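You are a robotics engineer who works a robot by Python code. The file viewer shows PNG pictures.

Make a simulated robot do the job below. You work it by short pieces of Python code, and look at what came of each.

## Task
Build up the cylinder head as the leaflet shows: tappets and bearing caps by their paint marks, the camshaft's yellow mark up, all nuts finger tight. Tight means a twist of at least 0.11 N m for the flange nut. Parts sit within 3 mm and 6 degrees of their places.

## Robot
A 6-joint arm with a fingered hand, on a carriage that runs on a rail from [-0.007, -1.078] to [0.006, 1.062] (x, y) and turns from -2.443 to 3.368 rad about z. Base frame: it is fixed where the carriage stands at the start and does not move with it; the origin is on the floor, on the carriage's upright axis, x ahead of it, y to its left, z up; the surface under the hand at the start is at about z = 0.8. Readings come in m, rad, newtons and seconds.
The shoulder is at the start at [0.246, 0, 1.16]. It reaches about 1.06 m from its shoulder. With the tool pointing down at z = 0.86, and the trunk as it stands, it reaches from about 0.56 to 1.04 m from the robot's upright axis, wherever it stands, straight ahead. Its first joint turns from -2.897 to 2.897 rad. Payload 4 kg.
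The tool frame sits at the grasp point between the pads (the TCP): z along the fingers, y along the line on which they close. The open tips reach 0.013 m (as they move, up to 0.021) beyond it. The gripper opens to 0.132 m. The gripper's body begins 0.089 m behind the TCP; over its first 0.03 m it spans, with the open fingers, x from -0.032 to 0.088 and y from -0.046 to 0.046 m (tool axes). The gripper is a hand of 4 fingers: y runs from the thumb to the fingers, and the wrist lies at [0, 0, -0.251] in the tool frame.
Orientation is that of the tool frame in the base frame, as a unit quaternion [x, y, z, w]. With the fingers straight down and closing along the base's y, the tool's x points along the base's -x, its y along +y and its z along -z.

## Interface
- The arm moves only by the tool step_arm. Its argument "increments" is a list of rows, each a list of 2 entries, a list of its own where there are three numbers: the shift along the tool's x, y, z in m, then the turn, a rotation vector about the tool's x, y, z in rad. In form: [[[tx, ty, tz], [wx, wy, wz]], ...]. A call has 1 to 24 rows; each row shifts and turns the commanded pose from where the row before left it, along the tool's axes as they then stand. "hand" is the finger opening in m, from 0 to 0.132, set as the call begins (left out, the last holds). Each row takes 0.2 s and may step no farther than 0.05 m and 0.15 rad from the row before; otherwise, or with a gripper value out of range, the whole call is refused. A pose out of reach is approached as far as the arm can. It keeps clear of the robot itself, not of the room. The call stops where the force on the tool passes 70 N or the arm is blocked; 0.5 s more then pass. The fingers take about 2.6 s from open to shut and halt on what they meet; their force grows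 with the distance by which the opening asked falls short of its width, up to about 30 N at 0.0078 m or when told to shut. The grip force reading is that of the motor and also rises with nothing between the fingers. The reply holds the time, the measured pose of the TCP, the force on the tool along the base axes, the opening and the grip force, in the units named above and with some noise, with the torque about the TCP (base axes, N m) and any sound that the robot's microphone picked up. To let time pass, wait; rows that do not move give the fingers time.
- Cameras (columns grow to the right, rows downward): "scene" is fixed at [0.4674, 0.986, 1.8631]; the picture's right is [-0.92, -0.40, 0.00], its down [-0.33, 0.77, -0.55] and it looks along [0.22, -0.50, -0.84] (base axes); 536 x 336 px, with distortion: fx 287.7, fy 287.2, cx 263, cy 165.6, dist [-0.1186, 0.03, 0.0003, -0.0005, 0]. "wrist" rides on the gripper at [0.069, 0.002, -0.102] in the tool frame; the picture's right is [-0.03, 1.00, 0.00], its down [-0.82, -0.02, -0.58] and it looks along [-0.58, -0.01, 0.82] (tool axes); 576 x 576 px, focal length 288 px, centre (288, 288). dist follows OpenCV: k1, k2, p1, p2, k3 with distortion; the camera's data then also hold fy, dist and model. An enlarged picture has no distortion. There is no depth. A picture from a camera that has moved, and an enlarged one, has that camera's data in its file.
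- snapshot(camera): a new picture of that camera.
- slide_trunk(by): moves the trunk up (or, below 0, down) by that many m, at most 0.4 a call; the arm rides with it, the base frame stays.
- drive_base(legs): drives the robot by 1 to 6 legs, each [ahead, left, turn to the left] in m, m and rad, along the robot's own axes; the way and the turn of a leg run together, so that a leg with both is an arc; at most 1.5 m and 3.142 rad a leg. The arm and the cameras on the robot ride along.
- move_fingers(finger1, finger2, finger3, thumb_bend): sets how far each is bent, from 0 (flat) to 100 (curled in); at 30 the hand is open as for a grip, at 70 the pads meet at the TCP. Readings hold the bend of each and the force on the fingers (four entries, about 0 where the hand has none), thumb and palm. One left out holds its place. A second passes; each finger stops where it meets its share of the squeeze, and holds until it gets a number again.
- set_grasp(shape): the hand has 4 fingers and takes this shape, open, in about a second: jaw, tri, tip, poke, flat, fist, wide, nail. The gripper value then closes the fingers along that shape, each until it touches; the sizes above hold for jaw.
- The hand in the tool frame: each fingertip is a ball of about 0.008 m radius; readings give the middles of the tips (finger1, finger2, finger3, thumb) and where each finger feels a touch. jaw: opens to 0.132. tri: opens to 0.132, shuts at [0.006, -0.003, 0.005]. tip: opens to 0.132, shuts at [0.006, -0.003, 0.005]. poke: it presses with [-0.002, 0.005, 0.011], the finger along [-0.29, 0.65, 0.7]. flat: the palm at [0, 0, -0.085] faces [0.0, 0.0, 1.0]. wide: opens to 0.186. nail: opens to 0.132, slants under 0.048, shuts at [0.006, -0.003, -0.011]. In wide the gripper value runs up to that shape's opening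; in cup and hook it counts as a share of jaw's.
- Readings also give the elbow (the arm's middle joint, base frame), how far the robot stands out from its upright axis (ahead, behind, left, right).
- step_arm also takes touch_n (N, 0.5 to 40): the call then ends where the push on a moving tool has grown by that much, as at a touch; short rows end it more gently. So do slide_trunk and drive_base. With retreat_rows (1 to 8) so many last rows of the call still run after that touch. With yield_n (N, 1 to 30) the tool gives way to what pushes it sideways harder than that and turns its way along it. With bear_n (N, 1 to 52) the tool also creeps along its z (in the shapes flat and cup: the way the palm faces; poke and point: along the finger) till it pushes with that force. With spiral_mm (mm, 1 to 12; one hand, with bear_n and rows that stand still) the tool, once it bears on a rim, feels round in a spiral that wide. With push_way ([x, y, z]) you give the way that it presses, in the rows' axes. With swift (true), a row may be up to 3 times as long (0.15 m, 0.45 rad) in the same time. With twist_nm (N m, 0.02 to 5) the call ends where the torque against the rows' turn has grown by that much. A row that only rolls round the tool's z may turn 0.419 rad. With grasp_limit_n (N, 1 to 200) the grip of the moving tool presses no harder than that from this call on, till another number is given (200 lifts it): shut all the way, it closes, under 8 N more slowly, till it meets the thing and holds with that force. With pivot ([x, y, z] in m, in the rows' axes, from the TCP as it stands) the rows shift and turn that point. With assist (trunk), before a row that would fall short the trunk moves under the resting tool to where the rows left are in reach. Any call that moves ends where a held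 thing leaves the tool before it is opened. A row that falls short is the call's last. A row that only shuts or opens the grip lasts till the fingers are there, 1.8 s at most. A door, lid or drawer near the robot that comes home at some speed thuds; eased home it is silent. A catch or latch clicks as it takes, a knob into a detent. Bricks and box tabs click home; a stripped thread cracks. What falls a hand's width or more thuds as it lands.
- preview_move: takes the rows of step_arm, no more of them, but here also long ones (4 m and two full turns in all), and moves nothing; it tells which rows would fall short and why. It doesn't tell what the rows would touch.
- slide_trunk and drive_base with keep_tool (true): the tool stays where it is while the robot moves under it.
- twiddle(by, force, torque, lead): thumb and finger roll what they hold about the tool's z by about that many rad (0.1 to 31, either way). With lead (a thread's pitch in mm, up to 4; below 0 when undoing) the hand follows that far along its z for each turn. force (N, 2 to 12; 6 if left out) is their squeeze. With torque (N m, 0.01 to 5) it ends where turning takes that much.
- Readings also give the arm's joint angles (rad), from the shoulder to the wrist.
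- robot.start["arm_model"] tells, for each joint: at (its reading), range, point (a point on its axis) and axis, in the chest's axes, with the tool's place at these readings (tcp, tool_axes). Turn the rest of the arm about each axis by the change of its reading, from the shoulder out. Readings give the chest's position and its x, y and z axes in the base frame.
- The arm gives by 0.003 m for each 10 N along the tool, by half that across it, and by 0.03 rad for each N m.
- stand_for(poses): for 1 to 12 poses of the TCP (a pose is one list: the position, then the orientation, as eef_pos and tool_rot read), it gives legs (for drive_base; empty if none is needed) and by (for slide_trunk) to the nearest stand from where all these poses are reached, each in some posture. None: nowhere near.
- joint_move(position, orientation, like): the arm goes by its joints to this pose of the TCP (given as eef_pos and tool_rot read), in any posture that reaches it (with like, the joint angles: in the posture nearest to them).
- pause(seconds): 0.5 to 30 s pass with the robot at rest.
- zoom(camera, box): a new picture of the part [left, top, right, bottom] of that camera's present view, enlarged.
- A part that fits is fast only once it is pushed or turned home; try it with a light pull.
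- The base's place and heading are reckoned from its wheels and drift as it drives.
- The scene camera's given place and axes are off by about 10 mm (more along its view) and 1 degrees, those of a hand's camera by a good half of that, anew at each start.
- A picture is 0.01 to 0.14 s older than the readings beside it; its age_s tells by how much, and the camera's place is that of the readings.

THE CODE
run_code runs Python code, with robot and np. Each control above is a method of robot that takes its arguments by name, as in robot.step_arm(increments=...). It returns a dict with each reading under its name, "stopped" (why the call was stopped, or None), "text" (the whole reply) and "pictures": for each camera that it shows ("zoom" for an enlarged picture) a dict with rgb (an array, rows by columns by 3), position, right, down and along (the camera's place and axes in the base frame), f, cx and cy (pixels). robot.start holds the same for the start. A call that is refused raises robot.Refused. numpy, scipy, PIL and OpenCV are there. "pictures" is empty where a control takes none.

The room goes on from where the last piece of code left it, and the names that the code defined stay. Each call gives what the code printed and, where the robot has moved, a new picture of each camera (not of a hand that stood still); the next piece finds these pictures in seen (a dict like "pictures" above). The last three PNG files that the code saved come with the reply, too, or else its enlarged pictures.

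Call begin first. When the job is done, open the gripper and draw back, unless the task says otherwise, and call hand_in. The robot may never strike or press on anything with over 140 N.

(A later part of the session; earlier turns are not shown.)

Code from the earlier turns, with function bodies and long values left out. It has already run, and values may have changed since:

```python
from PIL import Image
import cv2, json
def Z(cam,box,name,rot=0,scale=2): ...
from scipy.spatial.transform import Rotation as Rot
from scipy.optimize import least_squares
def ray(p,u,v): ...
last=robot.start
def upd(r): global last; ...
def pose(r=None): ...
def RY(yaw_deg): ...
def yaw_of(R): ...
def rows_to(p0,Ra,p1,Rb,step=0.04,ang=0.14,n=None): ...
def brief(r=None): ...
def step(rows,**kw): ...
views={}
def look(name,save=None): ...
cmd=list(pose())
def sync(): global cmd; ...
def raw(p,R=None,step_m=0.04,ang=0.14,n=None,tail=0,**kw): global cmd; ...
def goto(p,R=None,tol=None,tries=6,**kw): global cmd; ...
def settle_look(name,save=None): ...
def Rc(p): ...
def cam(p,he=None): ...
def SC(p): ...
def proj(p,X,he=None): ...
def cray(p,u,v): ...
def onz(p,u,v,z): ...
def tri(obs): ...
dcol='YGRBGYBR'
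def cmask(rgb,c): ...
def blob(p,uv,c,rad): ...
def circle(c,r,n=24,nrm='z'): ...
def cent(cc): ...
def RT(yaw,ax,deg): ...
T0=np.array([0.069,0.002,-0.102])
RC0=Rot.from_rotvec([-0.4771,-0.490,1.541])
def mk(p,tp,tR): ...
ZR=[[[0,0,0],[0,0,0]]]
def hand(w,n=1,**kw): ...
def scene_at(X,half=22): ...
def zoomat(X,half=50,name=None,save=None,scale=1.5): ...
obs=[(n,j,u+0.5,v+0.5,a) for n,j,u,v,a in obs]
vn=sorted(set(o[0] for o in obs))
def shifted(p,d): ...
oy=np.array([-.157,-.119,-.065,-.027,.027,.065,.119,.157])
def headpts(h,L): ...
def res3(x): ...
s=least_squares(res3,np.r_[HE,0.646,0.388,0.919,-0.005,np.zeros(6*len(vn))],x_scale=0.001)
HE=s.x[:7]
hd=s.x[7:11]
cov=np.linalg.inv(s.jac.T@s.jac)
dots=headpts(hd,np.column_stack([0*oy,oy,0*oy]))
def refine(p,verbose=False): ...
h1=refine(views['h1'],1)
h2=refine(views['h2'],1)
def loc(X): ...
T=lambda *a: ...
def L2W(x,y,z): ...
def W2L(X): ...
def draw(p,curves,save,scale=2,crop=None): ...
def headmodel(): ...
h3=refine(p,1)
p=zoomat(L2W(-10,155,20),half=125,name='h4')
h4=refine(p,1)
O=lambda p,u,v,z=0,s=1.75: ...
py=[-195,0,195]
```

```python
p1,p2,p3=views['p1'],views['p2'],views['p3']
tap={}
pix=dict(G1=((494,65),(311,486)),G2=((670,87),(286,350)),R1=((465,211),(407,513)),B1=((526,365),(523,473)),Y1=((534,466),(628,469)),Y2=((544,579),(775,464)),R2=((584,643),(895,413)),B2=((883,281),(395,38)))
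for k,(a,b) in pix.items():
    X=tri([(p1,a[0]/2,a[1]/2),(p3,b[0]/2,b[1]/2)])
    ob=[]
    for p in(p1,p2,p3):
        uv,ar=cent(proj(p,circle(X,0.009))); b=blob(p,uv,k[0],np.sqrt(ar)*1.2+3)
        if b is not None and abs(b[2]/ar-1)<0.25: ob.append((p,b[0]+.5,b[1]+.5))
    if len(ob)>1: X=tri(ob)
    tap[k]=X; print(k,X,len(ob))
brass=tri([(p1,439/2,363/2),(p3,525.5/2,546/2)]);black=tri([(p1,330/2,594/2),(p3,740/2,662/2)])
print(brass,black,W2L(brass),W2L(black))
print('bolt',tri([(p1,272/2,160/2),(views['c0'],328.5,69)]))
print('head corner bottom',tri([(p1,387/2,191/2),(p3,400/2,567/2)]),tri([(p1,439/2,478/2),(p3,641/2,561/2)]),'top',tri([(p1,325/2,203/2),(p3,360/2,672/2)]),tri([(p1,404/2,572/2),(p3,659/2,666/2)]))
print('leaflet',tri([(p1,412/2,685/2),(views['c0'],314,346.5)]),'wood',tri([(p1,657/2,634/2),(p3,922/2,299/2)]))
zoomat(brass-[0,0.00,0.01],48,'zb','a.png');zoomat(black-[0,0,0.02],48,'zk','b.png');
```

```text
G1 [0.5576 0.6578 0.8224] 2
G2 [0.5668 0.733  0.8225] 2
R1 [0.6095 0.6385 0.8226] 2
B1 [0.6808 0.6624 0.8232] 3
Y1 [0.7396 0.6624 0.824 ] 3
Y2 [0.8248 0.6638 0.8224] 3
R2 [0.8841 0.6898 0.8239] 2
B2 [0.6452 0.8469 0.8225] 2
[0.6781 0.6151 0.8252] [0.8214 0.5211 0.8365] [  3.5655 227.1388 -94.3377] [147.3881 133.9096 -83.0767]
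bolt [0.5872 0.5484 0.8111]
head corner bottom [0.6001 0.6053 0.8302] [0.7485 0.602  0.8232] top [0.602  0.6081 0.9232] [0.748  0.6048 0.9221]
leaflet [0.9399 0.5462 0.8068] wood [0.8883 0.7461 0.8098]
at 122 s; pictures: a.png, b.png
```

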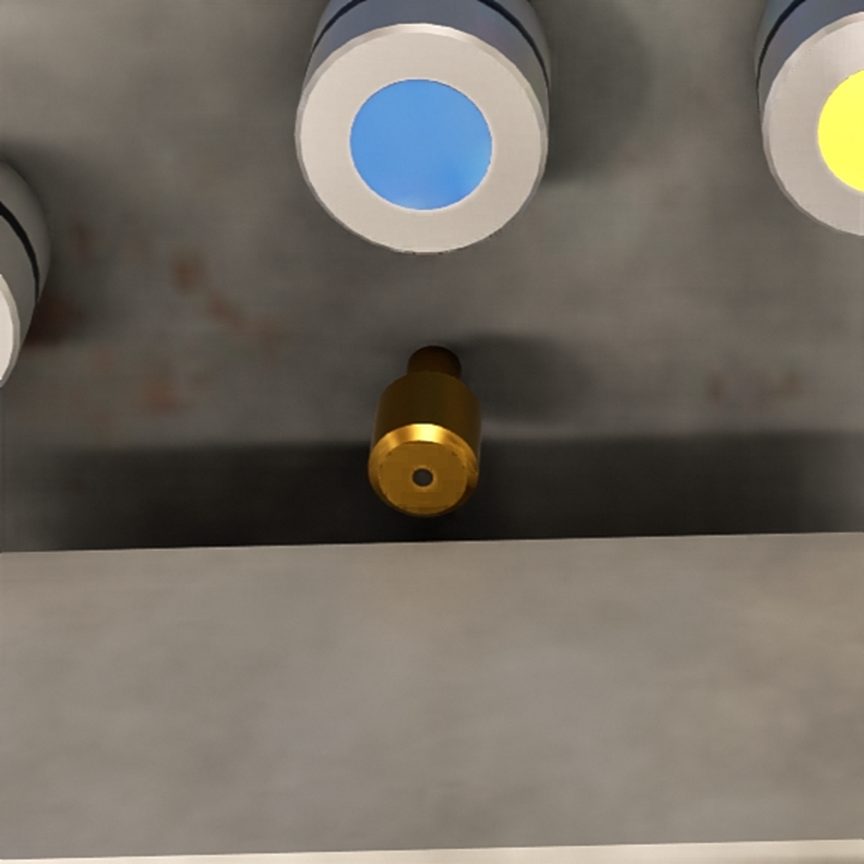

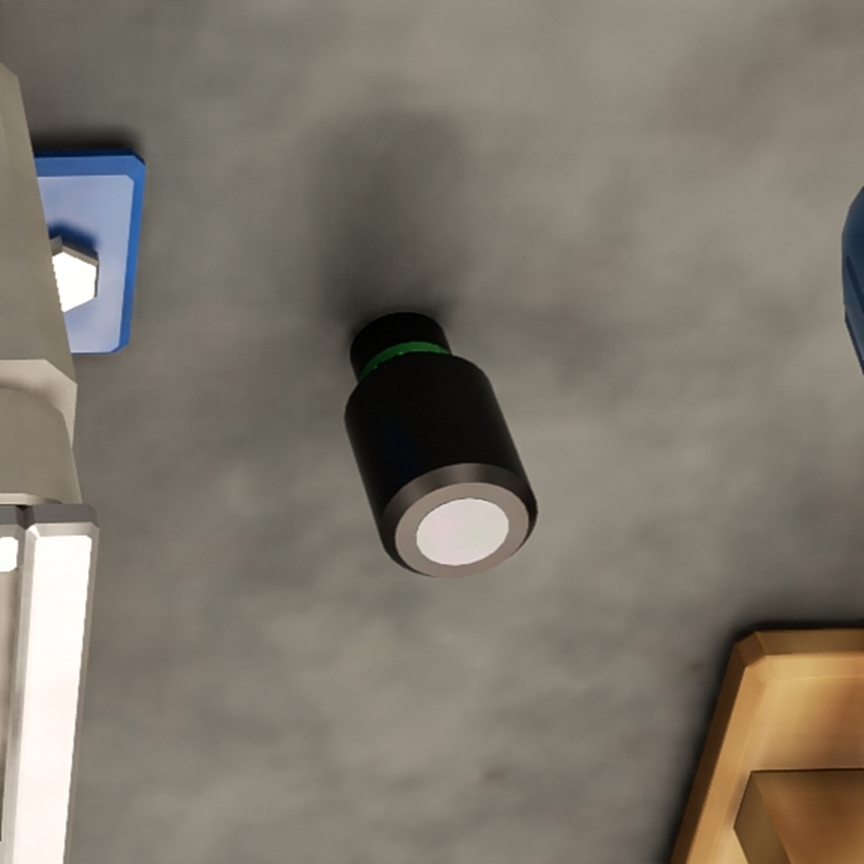

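```python
ims=[]
for b in (0,15,30,45,55,62,70,80,90,100):
    r=upd(robot.move_fingers(finger2=b,finger3=b)); print(b,r['bend'],r['fingertips'],r['width'],r['finger forces'],r['shape'])
    if b in(0,70,100): ims.append(robot.snapshot(camera='wrist')['pictures']['wrist']['rgb'])
print(r['text'])
for b in (50,58,62,66):
    r=upd(robot.move_fingers(finger1=b,thumb_bend=b)); print(b,r['bend'],r['fingertips'],r['width'],r['finger forces'])
ims.append(robot.snapshot(camera='wrist')['pictures']['wrist']['rgb'])
Image.fromarray(np.vstack([np.hstack(ims[:2]),np.hstack(ims[2:])])).save('a.png')
```

```text
0 [30.0, 1.0, 1.0, 18.0] [[0.0182, 0.0741, 0.0051], [-0.0184, 0.1014, -0.0121], [-0.0178, -0.1031, -0.0123], [0.018, -0.0736, 0.004]] 0.1335 [0.0, 0.1, 0.0, 0.0, 0.0, 0.1] fingers
15 [30.0, 16.0, 14.0, 18.0] [[0.0182, 0.0741, 0.0051], [-0.0182, 0.0899, -0.0029], [-0.0182, -0.0896, -0.0019], [0.018, -0.0736, 0.004]] 0.1334 [0.1, 0.0, 0.0, 0.0, 0.0, 0.0] fingers
30 [30.0, 29.0, 30.0, 25.0] [[0.0182, 0.0741, 0.0051], [-0.0177, 0.0746, 0.0042], [-0.0184, -0.0744, 0.0049], [0.018, -0.0736, 0.004]] 0.1334 [0.0, 0.0, 0.1, 0.0, 0.0, 0.0] fingers
45 [30.0, 41.0, 41.0, 31.0] [[0.0182, 0.0741, 0.0051], [-0.018, 0.055, 0.0072], [-0.0179, -0.0559, 0.0067], [0.018, -0.0736, 0.004]] 0.1335 [0.0, 0.1, 0.0, 0.0, 0.0, 0.0] fingers
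55 [30.0, 55.0, 55.0, 32.0] [[0.0182, 0.0741, 0.0051], [-0.0181, 0.033, 0.0061], [-0.0177, -0.0329, 0.0054], [0.018, -0.0736, 0.004]] 0.1335 [0.0, 0.0, 0.0, 0.0, 0.0, 0.0] fingers
62 [30.0, 62.0, 62.0, 32.0] [[0.0182, 0.0741, 0.0051], [-0.0179, 0.021, 0.0059], [-0.0179, -0.0219, 0.0046], [0.018, -0.0736, 0.004]] 0.1335 [0.0, 0.1, 0.0, 0.0, 0.1, 0.1] fingers
70 [30.0, 70.0, 70.0, 33.0] [[0.0182, 0.0741, 0.0051], [-0.0186, 0.0094, 0.0053], [-0.0187, -0.0081, 0.0047], [0.018, -0.0736, 0.004]] 0.1334 [0.1, 0.0, 0.0, 0.1, 0.0, 0.0] fingers
80 [30.0, 72.0, 72.0, 33.0] [[0.0182, 0.0741, 0.0051], [-0.0184, 0.0047, 0.0011], [-0.0176, -0.007, 0.0016], [0.018, -0.0736, 0.004]] 0.1334 [0.1, 0.0, 0.1, 0.1, 0.0, 0.1] fingers
90 [30.0, 72.0, 72.0, 33.0] [[0.0182, 0.0741, 0.0051], [-0.0184, 0.0047, 0.0011], [-0.0181, -0.0064, 0.0014], [0.018, -0.0736, 0.004]] 0.1334 [0.0, 0.0, 0.0, 0.0, 0.0, 0.0] fingers
100 [30.0, 72.0, 72.0, 33.0] [[0.0182, 0.0741, 0.0051], [-0.0184, 0.0047, 0.0011], [-0.0174, -0.0054, 0.001], [0.018, -0.0736, 0.004]] 0.1334 [0.0, 0.1, 0.0, 0.0, 0.0, 0.0] fingers
time: 131.6
eef_pos: [0.6996, 0.7402, 1.0304]
tool_rot: [0.707, 0.707, -0.001, 0.0]
wrist_force: [0.5, 0.4, -0.1]
mean force: [0.39, -0.13, 0.16]
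torque: [0.03, -0.03, 0.0]
width: 0.1334
grasp_force: 0.1
shape: fingers
bend: [30.0, 72.0, 72.0, 33.0]
finger forces: [0.0, 0.1, 0.0, 0.0, 0.0, 0.0]
fingertips: [[0.0182, 0.0741, 0.0051], [-0.0184, 0.0047, 0.0011], [-0.0174, -0.0054, 0.001], [0.018, -0.0736, 0.004]]
joint angles: [-0.834, 0.782, 0.0, 1.307, 0.0, 1.054, 0.834]
elbow: [0.4667, 0.4843, 1.4315]
trunk travel left (down, up): [-0.475, 0.153]
robot x, y, heading: [0.0006, 0.2423, -0.002]
stands out: [0.782, 0.3, 1.052, 1.549]
chest position: [0.2467, 0.2406, 1.1597]
chest axes: [[1.0, 0.0001, 0.0], [-0.0001, 1.0, 0.0], [0.0, 0.0, 1.0]]
50 [42.0, 72.0, 72.0, 50.0] [[0.0187, 0.0527, 0.0083], [-0.0184, 0.0047, 0.0011], [-0.0174, -0.0054, 0.001], [0.0175, -0.0412, 0.0062]] 0.0793 [0.1, 0.0, 0.0, 0.0, 0.0, 0.1]
58 [57.0, 72.0, 72.0, 58.0] [[0.0183, 0.0298, 0.0055], [-0.0184, 0.0047, 0.0011], [-0.0174, -0.0054, 0.001], [0.0178, -0.0292, 0.006]] 0.0441 [0.0, 0.0, 0.0, 0.0, 0.1, 0.0]
62 [62.0, 72.0, 72.0, 62.0] [[0.018, 0.022, 0.0053], [-0.0184, 0.0047, 0.0011], [-0.0174, -0.0054, 0.001], [0.0174, -0.0214, 0.0061]] 0.0284 [0.0, 0.1, 0.0, 0.1, 0.0, 0.0]
66 [66.0, 72.0, 72.0, 67.0] [[0.0181, 0.0148, 0.0059], [-0.0184, 0.0047, 0.0011], [-0.0174, -0.0054, 0.001], [0.0176, -0.0155, 0.0062]] 0.0141 [0.0, 0.0, 0.0, 0.1, 0.0, 0.0]
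at 136 s; pictures: scene, wrist, a.png
```

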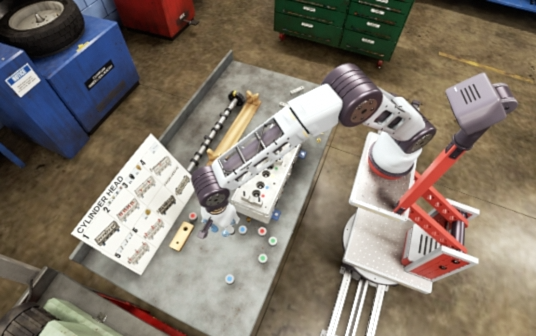

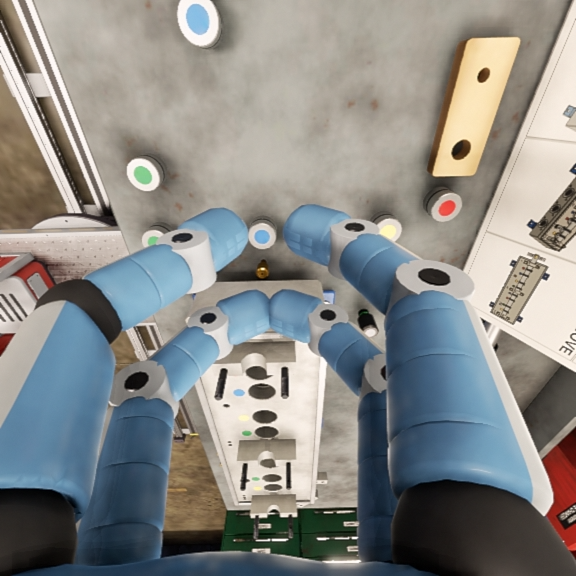

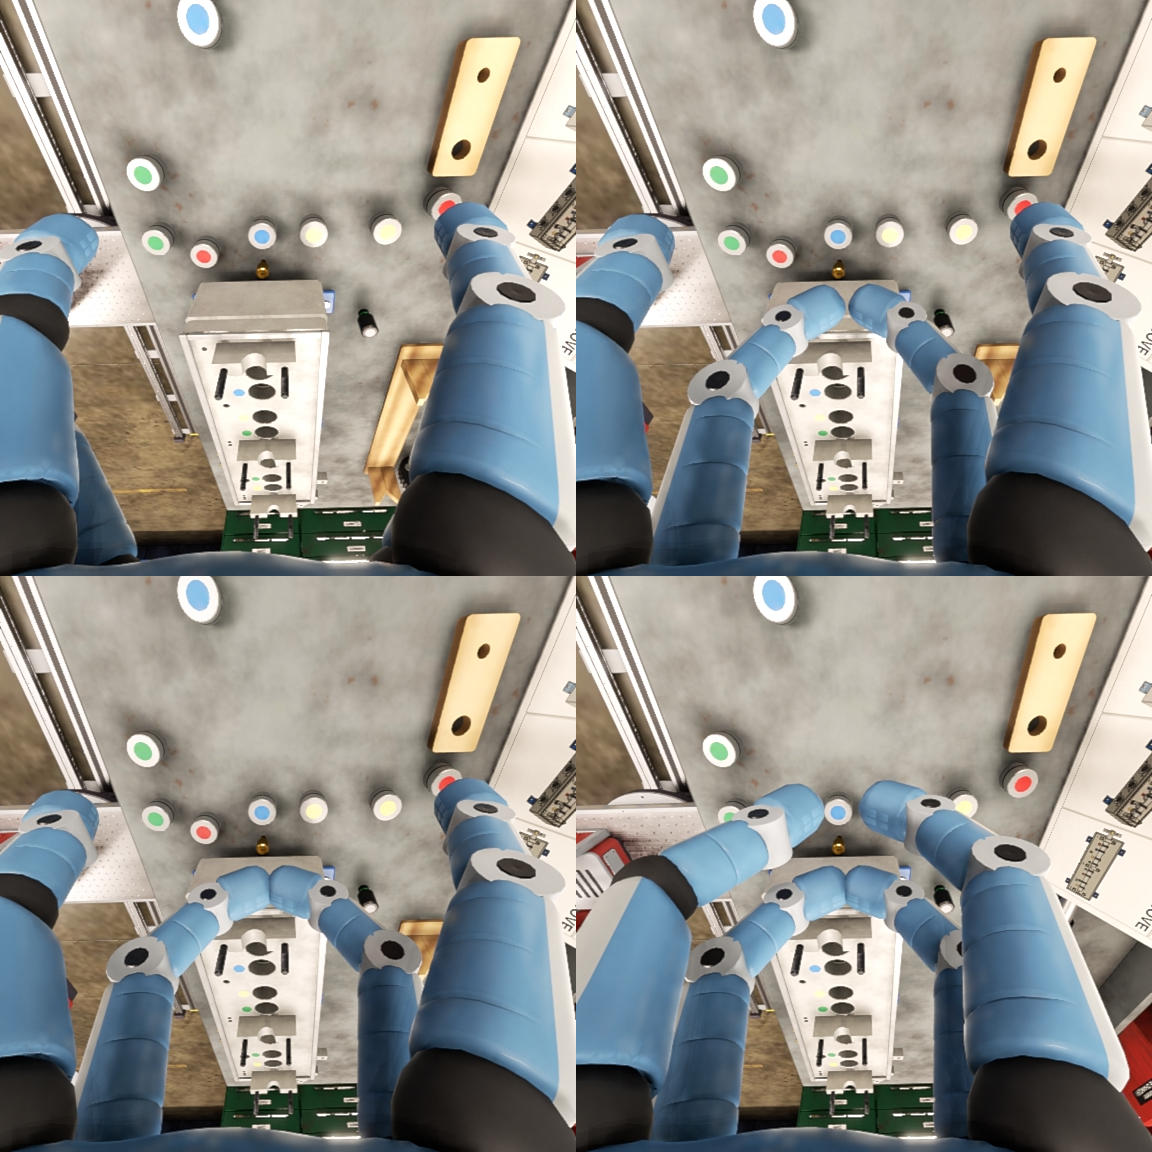

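```python
upd(robot.set_grasp(shape='jaw')); r=hand(0.05); r=hand(0.031); r=hand(0.031,4); print(r['fingertips'],r['width'])
def T2W(x): 
    return cmd[0]+cmd[1].apply(x)
def camT(p):
    """picture whose camera is given in the tool frame"""
    q=dict(p); q['position']=T0.copy(); q['right'],q['down'],q['along']=RC0.as_matrix().T; return q
def sph(p,c,r):
    o,R,f=cam(p); d=np.array(c)-o; L=np.linalg.norm(d); d/=L; a=np.cross(d,[0,1,0.01]);a/=np.linalg.norm(a);b=np.cross(d,a);t=np.linspace(0,2*np.pi,32,endpoint=False)
    return np.array(c)+r*L/np.sqrt(L*L-r*r)*(np.outer(np.cos(t),a)+np.outer(np.sin(t),b))
p=robot.zoom(camera='wrist',box=[175,175,365,365])['pictures']['zoom']; q=camT(p); views['f1']=q
draw(q,[sph(q,t,0.008) for t in r['fingertips']]+[np.array([[0,0,0.005]])],'a.png',1.6)
r=hand(0.0); r=hand(0.0,3); print(r['fingertips'],r['width'])
p=robot.zoom(camera='wrist',box=[175,175,365,365])['pictures']['zoom']; q=camT(p); views['f2']=q
draw(q,[sph(q,t,0.008) for t in r['fingertips']]+[np.array([[0,0,0.005]])],'b.png',1.6)
r=hand(0.031);r=hand(0.031,4)
z=scene_at(pose()[0]+[0,0,0.02],22); Image.fromarray(z['rgb']).resize((1072,664),Image.LANCZOS).save('c.png')
```

```text
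[[0.0173, 0.0229, 0.0047], [-0.0182, 0.0231, 0.0056], [-0.0187, -0.0226, 0.0042], [0.0186, -0.0226, 0.0049]] 0.0299
[[0.0183, 0.0064, 0.0039], [-0.018, 0.0034, 0.0043], [-0.0178, -0.0056, 0.0042], [0.0184, -0.0029, 0.0038]] 0.0004
at 144 s; pictures: scene, wrist, a.png, b.png, c.png
```

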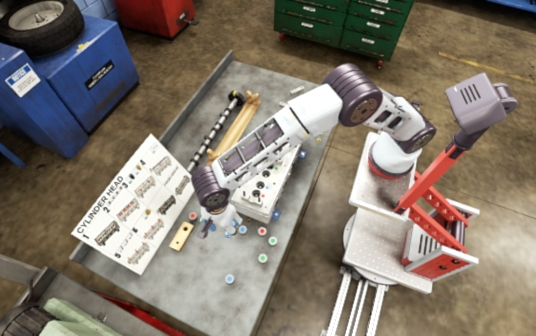

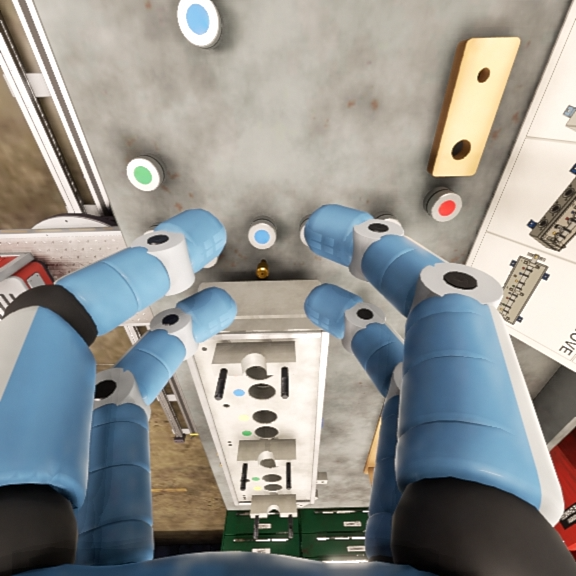

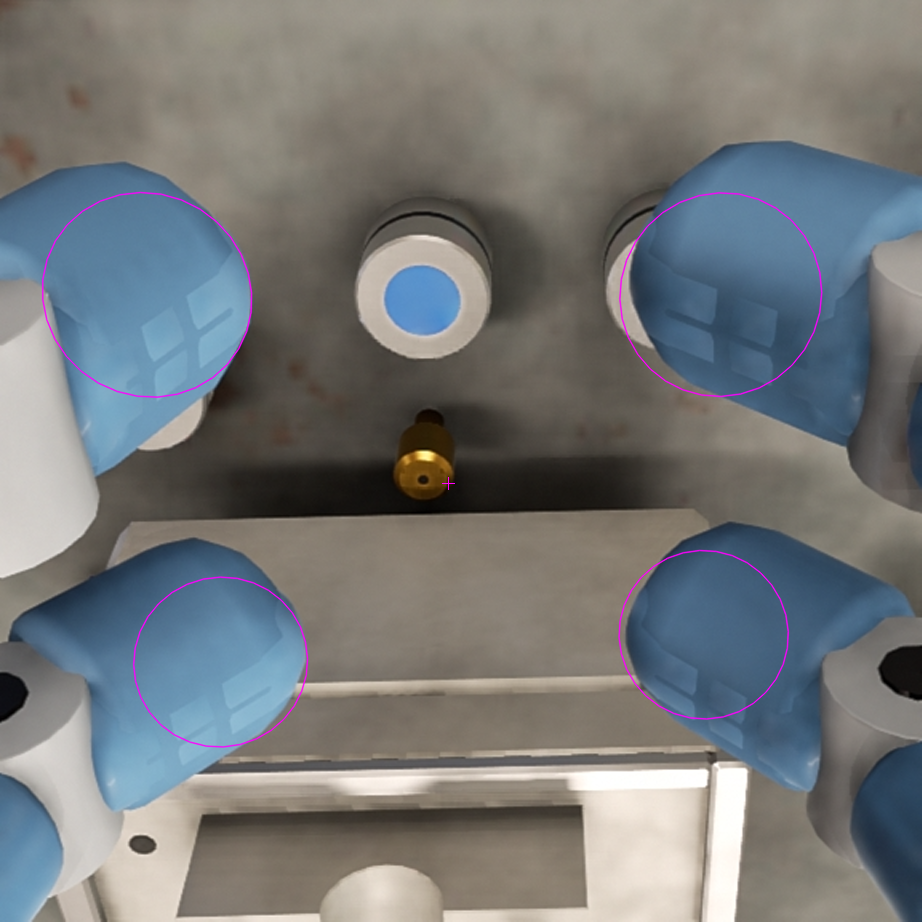

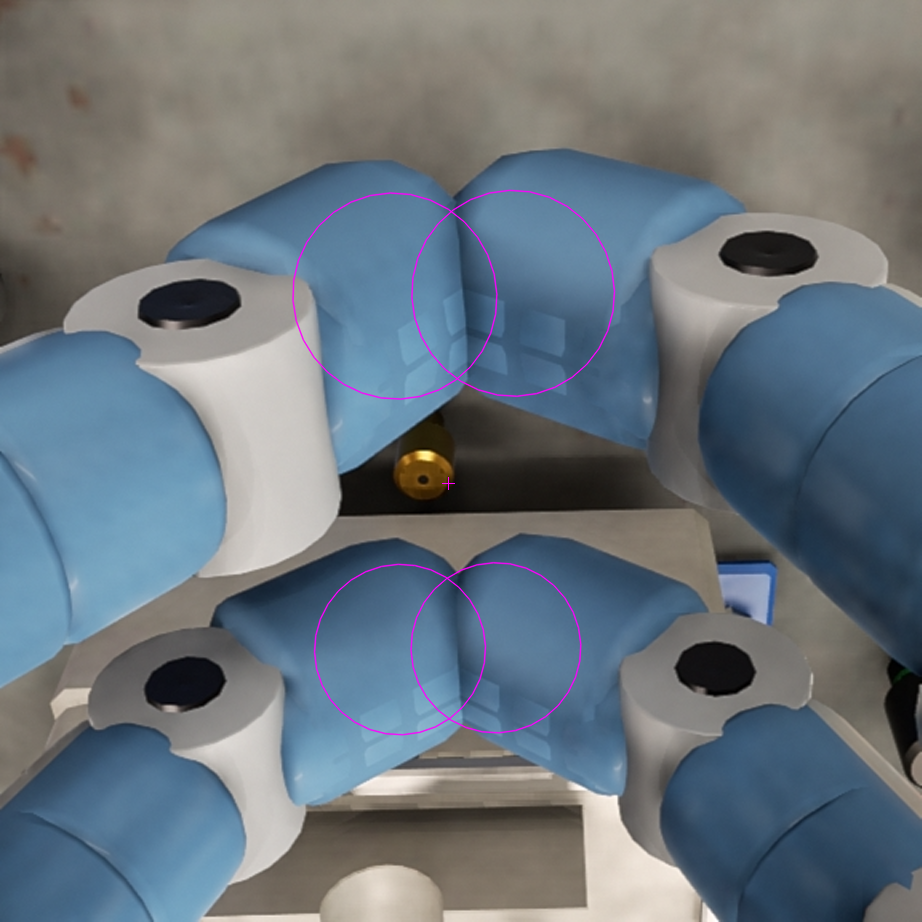

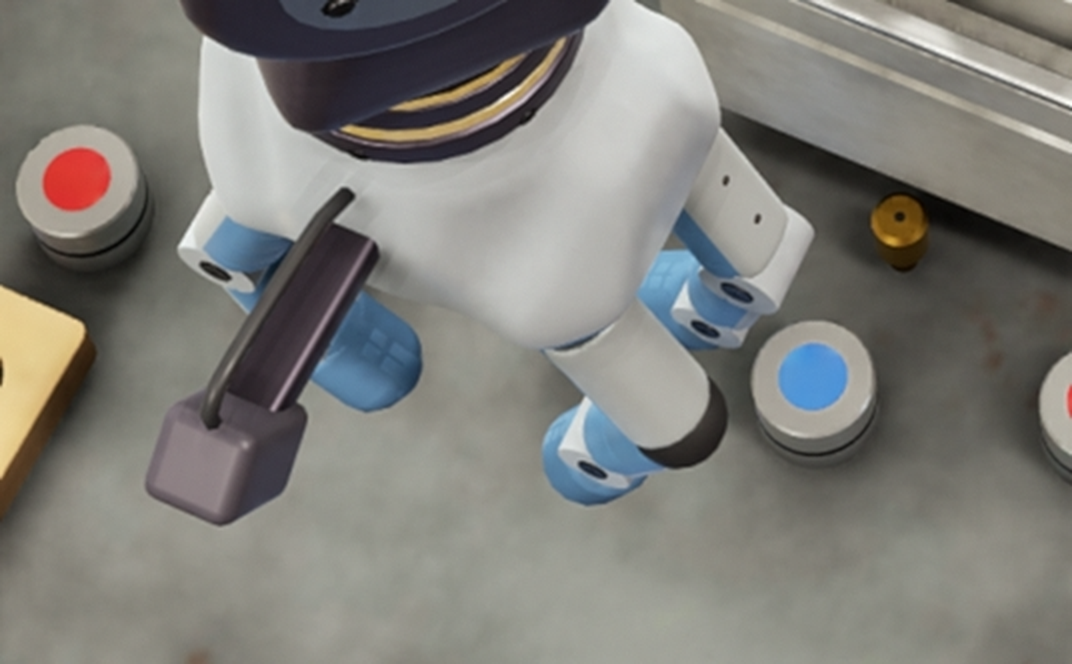

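```python
print(last['pictures'].keys())
PV=[1.0**2]
def meas(snap=True):
    p,R=pose()
    if snap:
        pc=robot.snapshot(camera='wrist')['pictures']['wrist']; U,_,Vt=np.linalg.svd(Rc(pc)); R2=Rot.from_matrix(U@Vt)*RC0.inv()
        R=Rot.concatenate([R,R2]).mean(); p=(p+pc['position']-R.apply(T0))/2
    return p,R
def sync():
    global cmd
    cmd=list(meas()); PV[0]=0.5**2
def fuse(moved):
    global cmd
    p,R=meas(); PV[0]+=0.12**2+(moved*1000*0.004)**2
    if np.linalg.norm(p-cmd[0])>0.004: PV[0]=9
    k=PV[0]/(PV[0]+0.5**2); PV[0]*=(1-k)
    cmd=[cmd[0]+k*(p-cmd[0]), Rot.from_rotvec(0.35*(R*cmd[1].inv()).as_rotvec())*cmd[1]]
def raw(p,R=None,step_m=0.04,ang=0.14,n=None,tail=0,nofuse=False,**kw):
    global cmd
    R=cmd[1] if R is None else R; p=np.array(p,float)
    mv=np.linalg.norm(p-cmd[0])+0.15*(R*cmd[1].inv()).magnitude()
    rows=rows_to(cmd[0],cmd[1],p,R,step_m,ang,n)+ZR*tail
    r=step(rows,**kw)
    if r['stopped'] or 'bear_n' in kw or 'yield_n' in kw: sync()
    else:
        cmd=[p,R]
        if not nofuse: fuse(mv)
    return r
def goto(p,R=None,fix=0,**kw):
    R=cmd[1] if R is None else R
    r=raw(p,R,**kw)
    for k in range(fix):
        if r['stopped']: break
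        if np.linalg.norm(cmd[0]-p)>0.008: print('far off',cmd[0],p); break
        r=raw(p,R)
    if r['stopped']: print('STOP:',r['stopped'])
    return r
def touchdown(dz,f=3,step_m=0.004,**kw):
    return raw(cmd[0]-[0,0,dz],touch_n=f,step_m=step_m,**kw)
sync(); hand(0.02)
goto([0.73,0.78,0.95],RY(-90)); goto([0.73,0.78,0.83],RY(-90),fix=1); brief()
r=touchdown(0.03,3,0.002); print(r['text']); print(cmd[0])
r=upd(robot.pause(seconds=1)); print(r['mean force'],r['eef_pos'],r['finger forces'])
goto(cmd[0]+[0,0,0.06]); brief()
```

```text
dict_keys([])
p [0.7303 0.7806 0.8302] yaw -90.2 z [-0.003  0.    -1.   ] F [-0.8, 0.7, 0.3] T [0.0, 0.01, 0.02] w 0.02 g 0.0 stop None
time: 150.3
eef_pos: [0.7288, 0.7793, 0.8139]
tool_rot: [0.708, 0.707, -0.001, -0.001]
wrist_force: [0.2, -0.6, -0.3]
torque: [0.02, 0.0, 0.01]
width: 0.0202
grasp_force: 0.0
shape: jaw
bend: [64.0, 64.0, 64.0, 64.0]
finger forces: [0.1, 0.0, 0.0, 0.0, 0.2, 0.0]
fingertips: [[0.0174, 0.018, 0.0046], [-0.018, 0.0182, 0.0051], [-0.0179, -0.0188, 0.0049], [0.0176, -0.0186, 0.005]]
joint angles: [-0.843, 1.196, 0.0, 1.075, 0.0, 0.873, 0.843]
elbow: [0.5186, 0.5437, 1.2759]
joints allow a turn about the tool's z of: [2.094, -3.84]
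trunk travel left (down, up): [-0.475, 0.153]
robot x, y, heading: [0.0006, 0.2423, -0.002]
stands out: [0.789, 0.3, 1.052, 1.549]
chest position: [0.2467, 0.2406, 1.1596]
chest axes: [[1.0, 0.0001, 0.0], [-0.0001, 1.0, 0.0], [0.0, 0.0, 1.0]]
stopped in row 10: the force on the tool changed by as much as was asked; the commanded pose now lies on the row's line, as far along as the tool got
[0.7288 0.7794 0.8137]
[0.13, -0.15, 0.08] [0.7288, 0.7793, 0.8139] [0.1, 0.1, 0.0, 0.0, 0.1, 0.0]
p [0.7279 0.7807 0.8738] yaw -90.2 z [-0.003  0.    -1.   ] F [0.5, -0.1, -0.1] T [0.0, 0.01, -0.03] w 0.0202 g 0.0 stop None
at 153 s; pictures: scene, wrist
```

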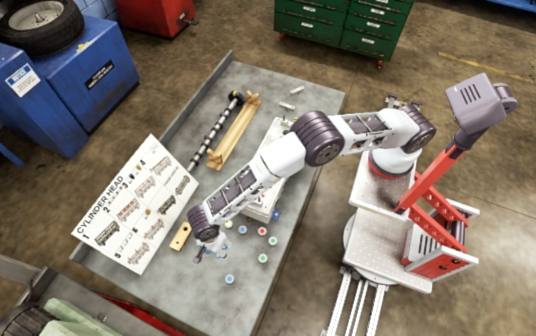

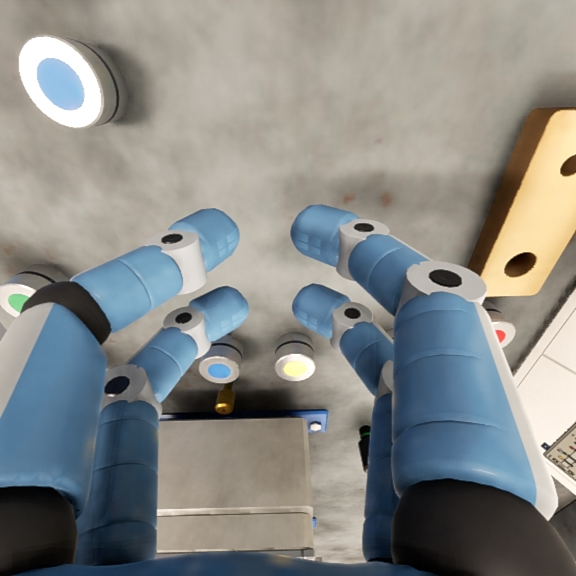

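```python
def est(p):
    """camera from the filtered tool pose"""
    return mk(p,cmd[0],cmd[1])
def zoomat(X,half=50,name=None,save=None,scale=1.5):
    p0=est(dict(cx=288,cy=288,f=287.7,position=np.zeros(3)))
    u,v=proj(p0,X)[0]
    u=min(max(u,half),576-half);v=min(max(v,half),576-half)
    p=robot.zoom(camera='wrist',box=[u-half,v-half,u+half,v+half])['pictures']['zoom']; p=est(p); p['cmd']=(cmd[0].copy(),cmd[1])
    if name: views[name]=p
    if save: Image.fromarray(p['rgb']).resize((int(576*scale),int(576*scale)),Image.LANCZOS).save(save)
    return p
def dotpos(p,X,c,r=0.009):
    uv,ar=cent(proj(p,circle(X,r))); b=blob(p,uv,c,np.sqrt(ar)*1.3+3)
    X=np.array(X)
    for i in range(3):
        uv,ar=cent(proj(p,circle(X,r))); X=X+onz(p,b[0]+.5,b[1]+.5,X[2])-onz(p,*uv,X[2])
    return X,r*np.sqrt(b[2]/ar)
hand(0.06)
B=tap['B2'].copy();B[2]=0.8235
res_=[]
for yaw in(-90,-180,0):
    R=RY(yaw); goto(B+[0,0,0.05]-R.apply([0.018,0,0]),R,fix=1)
    p=zoomat(B,70); X,rr_=dotpos(p,B,'B'); print(yaw,X,rr_); res_.append((p,X))
X=tri([(p,*proj(p,X)[0]) for p,X in res_]);print(X)
draw(p,[circle(X,0.0155),circle([X[0],X[1],0.8],0.0155),circle(X,0.009)],'a.png',1.5);
```

```text
-90 [0.645  0.8454 0.8235] 0.009117254111542242
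-180 [0.6439 0.8463 0.8235] 0.009103541005999296
0 [0.646  0.8469 0.8235] 0.009113443566155035
[0.645  0.8465 0.8265]
at 164 s; pictures: scene, wrist, a.png
```

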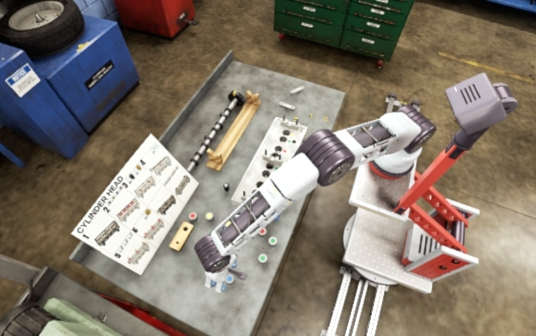

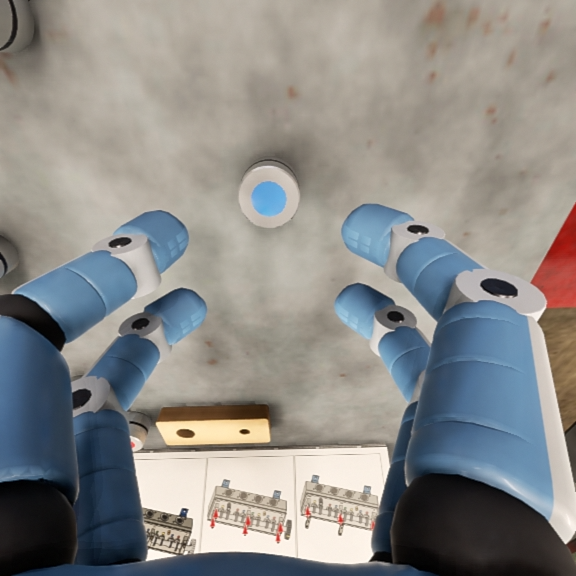

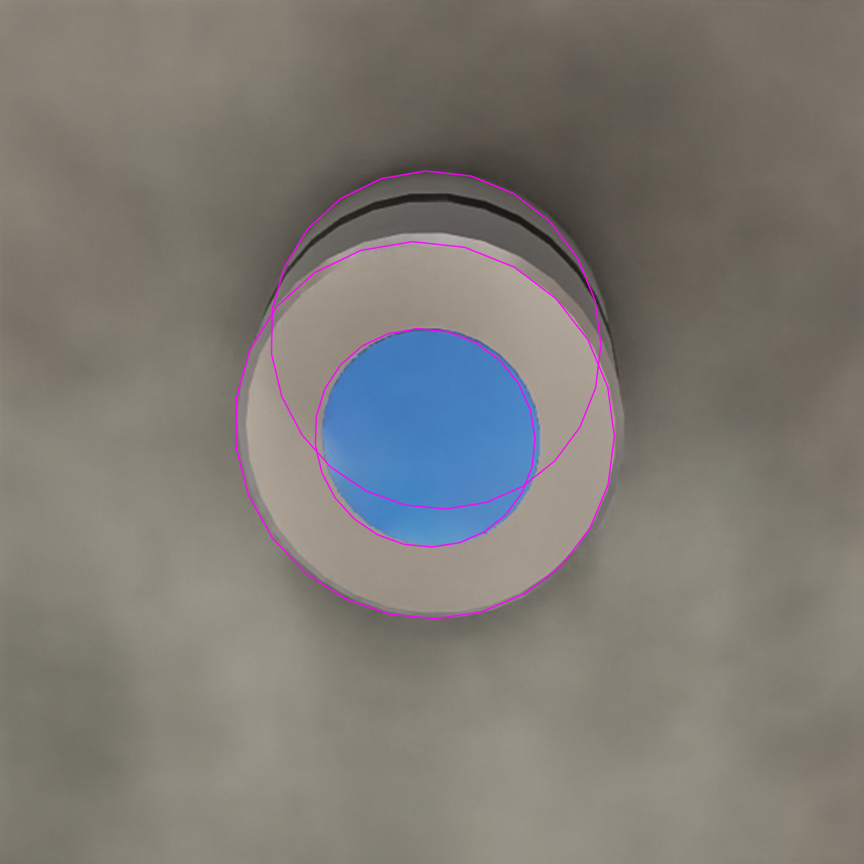

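```python
ZT=0.826
def tcp_for(X,R,px=0.018,pz=0.005):
    return np.array(X)-R.apply([px,0,pz])
R=RY(-90); B=np.array([0.645,0.8464,ZT])
goto(B+[0,0,0.05]-R.apply([0.018,0,0]),R); hand(0.046)
goto(tcp_for(B+[0,0,0.02],R),R,fix=1)
p=zoomat(B,70); X,rr_=dotpos(p,B,'B'); print(X,rr_)
goto(tcp_for(X+[0,0,-0.0055],R),R,fix=1,step_m=0.01); brief()
p=zoomat(B,80); X2,rr_=dotpos(p,B,'B'); print(X2,rr_,'tool',cmd[1].inv().apply(X2-cmd[0]))
r=hand(0.02,grasp_limit_n=10); r=hand(0.02,3); print(r['text'])
p=zoomat(B,80); X2,rr_=dotpos(p,B,'B'); print(X2,rr_,'tool',cmd[1].inv().apply(X2-cmd[0]))
goto(cmd[0]+[0,0,0.03],step_m=0.008); brief(); print(last['fingertips'],last['finger forces'])
p=zoomat(B+[0,0,0.03],80,save='a.png'); X2,rr_=dotpos(p,B+[0,0,0.03],'B'); print(X2,rr_,'tool',cmd[1].inv().apply(X2-cmd[0]))
z=scene_at(pose()[0]+[0,0,0.0],22); Image.fromarray(z['rgb']).resize((1072,664),Image.LANCZOS).save('c.png')
```

```text
[0.6456 0.8468 0.826 ] 0.008938678193721725
p [0.6447 0.8285 0.8267] yaw -89.8 z [-0.003 -0.    -1.   ] F [-0.3, 0.4, -0.1] T [-0.03, 0.0, -0.01] w 0.0452 g 0.0 stop None
[0.6452 0.8475 0.826 ] 0.008906531349659247 tool [ 0.0186 -0.0002 -0.0004]
time: 172.4
eef_pos: [0.6446, 0.8285, 0.8266]
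tool_rot: [0.706, 0.708, -0.001, -0.001]
wrist_force: [-0.3, -1.1, 0.2]
mean force: [-0.25, 0.03, 0.4]
torque: [0.02, -0.05, 0.01]
width: 0.0242
grasp_force: 9.7
shape: jaw
bend: [62.0, 71.0, 72.0, 62.0]
finger forces: [8.9, 0.0, 0.0, 0.0, 8.8, 0.0]
fingertips: [[0.0182, 0.0204, 0.0058], [-0.0177, 0.0058, 0.0018], [-0.0174, -0.0054, 0.0004], [0.0177, -0.0211, 0.0049]]
touch: [[0.0181, 0.017, 0.0046], -, -, [0.0188, -0.0161, 0.005]]
joint angles: [-0.976, 1.148, 0.0, 1.15, 0.003, 0.848, 0.972]
elbow: [0.4738, 0.5734, 1.2943]
joints allow a turn about the tool's z of: [1.92, -3.84]
trunk travel left (down, up): [-0.475, 0.153]
robot x, y, heading: [0.0006, 0.2423, -0.002]
stands out: [0.705, 0.3, 1.052, 1.549]
chest position: [0.2467, 0.2406, 1.1596]
chest axes: [[1.0, 0.0001, 0.0], [-0.0001, 1.0, 0.0], [0.0, 0.0, 1.0]]
[0.646  0.8474 0.826 ] 0.008929079340616626 tool [ 0.0185  0.0006 -0.0004]
p [0.6447 0.8282 0.8554] yaw -89.8 z [-0.003 -0.    -1.   ] F [0.9, -0.4, 0.2] T [0.02, 0.02, -0.01] w 0.0242 g 9.6 stop None
[[0.0182, 0.0204, 0.0058], [-0.0177, 0.0058, 0.0018], [-0.0174, -0.0054, 0.0004], [0.0177, -0.0211, 0.0049]] [9.0, 0.1, 0.0, 0.0, 8.9, 0.0]
[0.6459 0.8472 0.856 ] 0.008933055292370621 tool [ 0.0185  0.0006 -0.0004]
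at 174 s; pictures: scene, wrist, a.png, c.png
```

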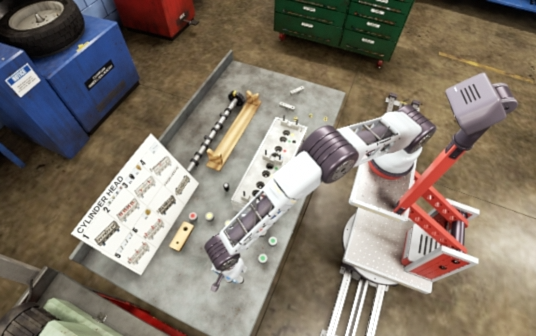

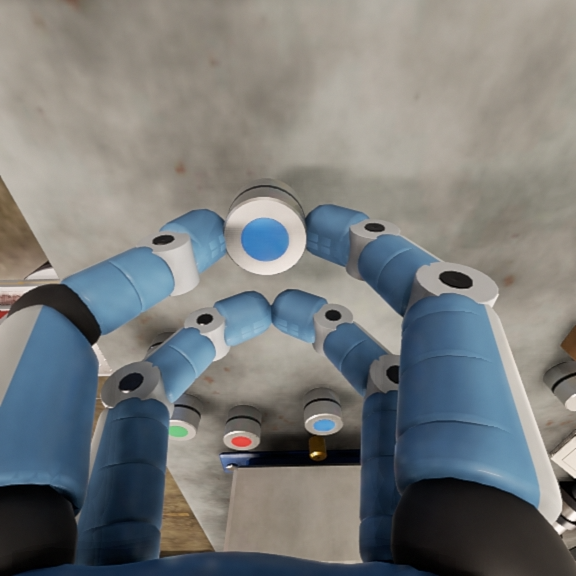

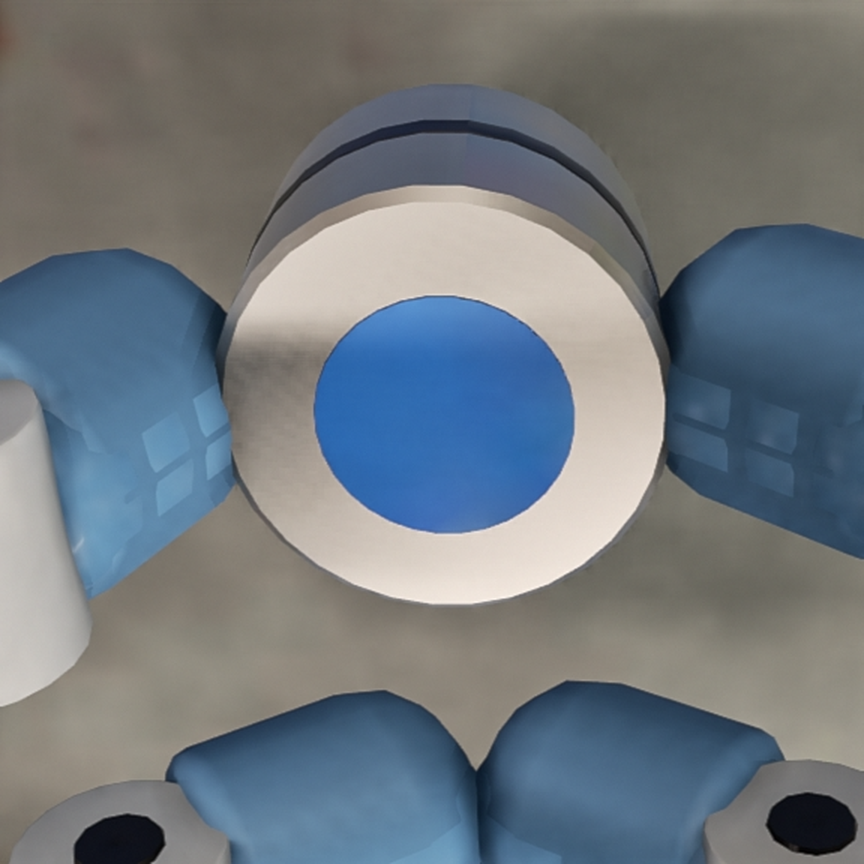

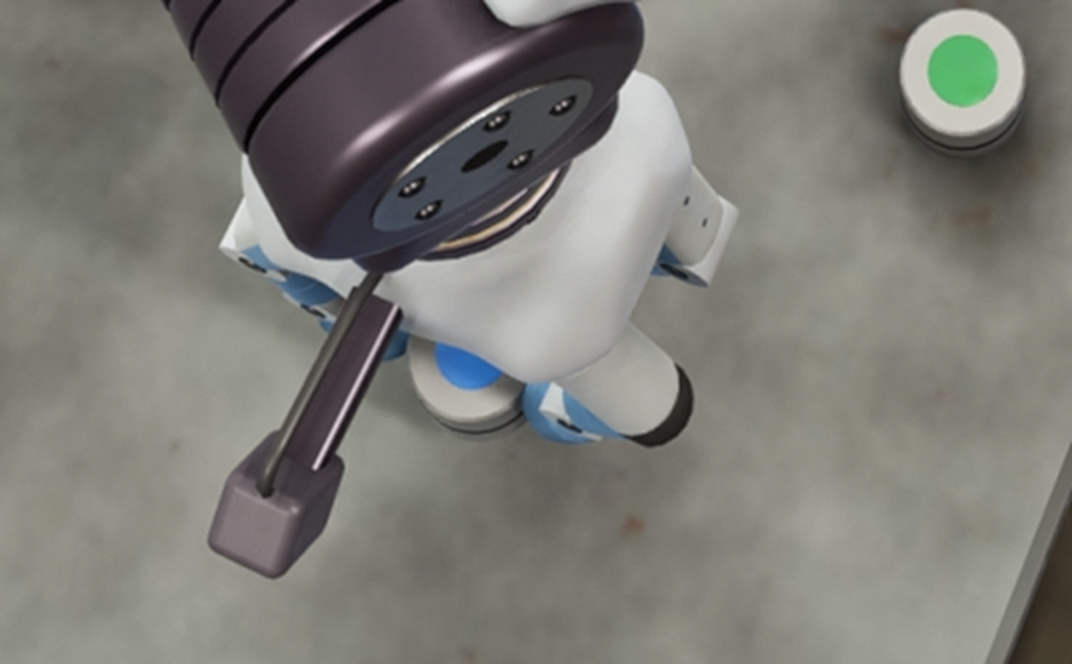

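```python
def toolpose(q):
    R=Rot.from_matrix(Rc(q))*RC0.inv(); return q['position']-R.apply(T0),R
def snap(): 
    p=est(robot.snapshot(camera='wrist')['pictures']['wrist']); return p
def headfix(verbose=True):
    q=refine(snap(),verbose); return toolpose(q)+(q,)
SAFE=1.035
def travel(p,R,safe=SAFE,yawvia=None):
    p=np.array(p,float)
    if cmd[0][2]<safe-0.002: goto([cmd[0][0],cmd[0][1],safe])
    y0=yaw_of(cmd[1]); y1=yaw_of(R)
    # unwrap into the range the wrist allows: about -250..+110 deg
    f=lambda y: y-360 if y>115 else y
    y0,y1=f(y0),f(y1)
    top=np.array([p[0],p[1],max(safe,p[2])])
    if abs(y1-y0)>170: goto((cmd[0]+top)/2,RY((y0+y1)/2))
    goto(top,R)
    if p[2]<top[2]: goto(p,R)
held=np.array([0.0185,0.0006,-0.0004])
bore=L2W(0,-27,0); R=RY(-90.3)
travel(bore+[0,0,0.026+0.012]-R.apply(held),R); goto(bore+[0,0,0.026+0.004]-R.apply(held),R,fix=1); brief()
tp,tR,q=headfix(); bot=tp+tR.apply(held+[0,0,0.026]); print('bottom',W2L(bot))
draw(q,headmodel()+[(circle(bot,0.016),(0,255,0)),(circle(bot+[0,0,0.026],0.016),(0,255,0))],'a.png',2);
```

```text
p [0.6719 0.3417 0.949 ] yaw -90.5 z [ 0.003  0.003 -1.   ] F [-0.5, -0.7, -0.9] T [0.03, -0.01, 0.0] w 0.0237 g 9.8 stop None
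dots 2 [ 0.7268 -0.6097 -0.2921 -0.2256 -0.3661  0.2175] 0.40440181983849266
bottom [  0.7843 -28.003    3.6103]
at 180 s; pictures: scene, wrist, a.png
```

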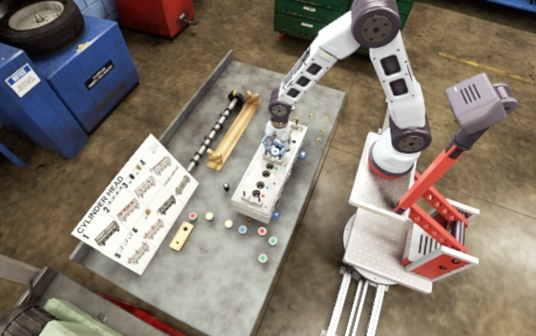

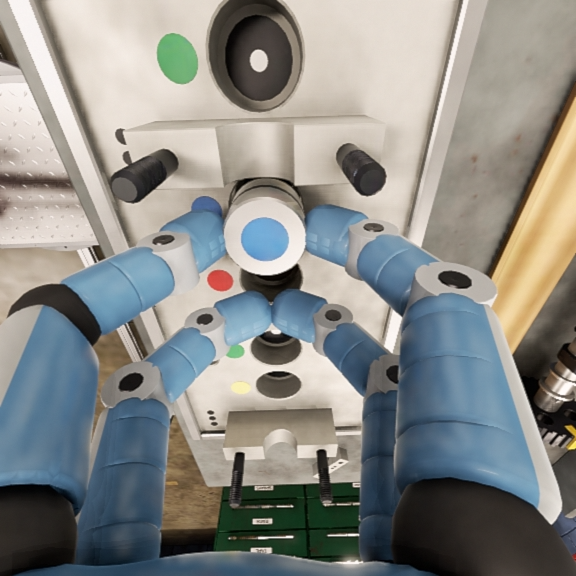

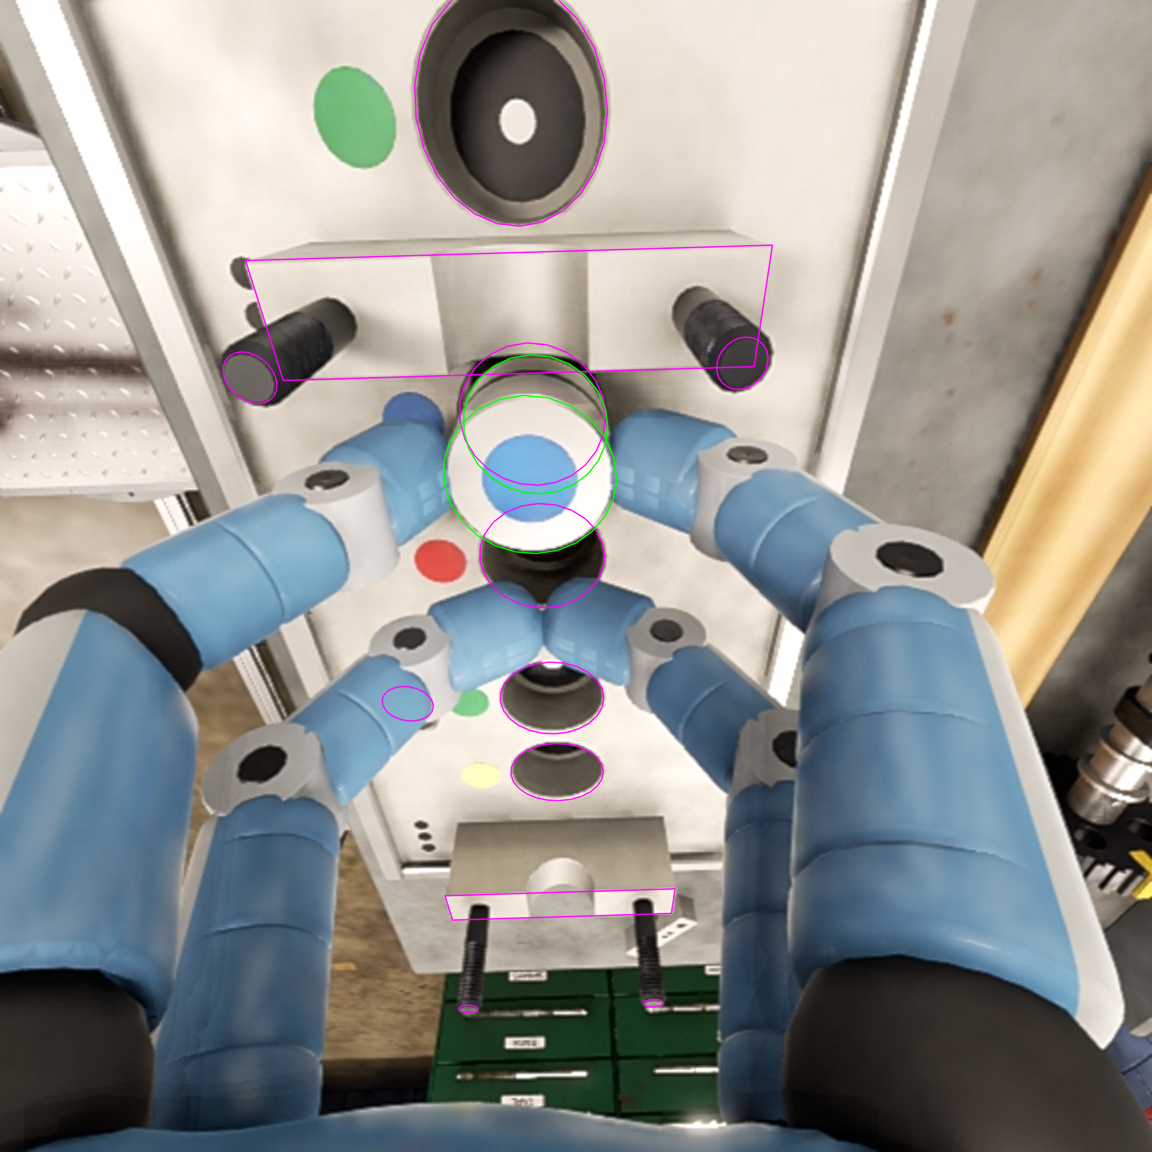

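```python
def rel(d,**kw):
    kw.setdefault('nofuse',True)
    return raw(cmd[0]+np.array(d,float),**kw)
for k in range(3):
    tp,tR,q=headfix(); bot=tp+tR.apply(held+[0,0,0.026]); e=bore-bot; print('bottom',W2L(bot))
    if np.hypot(*e[:2])<0.0003: break
    rel([e[0],e[1],0],tail=1)
r=rel([0,0,-0.0145],touch_n=5,step_m=0.002); brief(); print(r['finger forces'])
tp,tR,q=headfix(); bot=tp+tR.apply(held+[0,0,0.026]);print('bottom',W2L(bot))
```

```text
dots 2 [ 0.7208 -0.6125 -0.2945 -0.2132 -0.3635  0.263 ] 0.40506219168021657
bottom [  0.7802 -28.0044   3.6072]
dots 2 [ 1.0262 -0.2514 -0.1539 -0.1337 -0.4904  0.1118] 0.4332538458897357
bottom [  0.3119 -26.6268   3.7437]
dots 2 [ 1.2809  0.0845 -0.152  -0.0093 -0.608   0.0203] 0.5135155188950206
bottom [  0.2632 -26.6467   3.7391]
p [0.6715 0.3431 0.936 ] yaw -90.5 z [ 0.003 -0.    -1.   ] F [-0.7, -0.1, -0.6] T [-0.03, 0.03, -0.01] w 0.0237 g 10.0 stop None
[9.4, 0.0, 0.0, 0.0, 9.4, 0.0]
dots 2 [ 1.1043 -0.345   0.3842 -0.5419 -0.4176 -0.1226] 0.49903699804895796
bottom [ -0.2054 -27.4983 -10.1975]
at 184 s; pictures: scene, wrist
```

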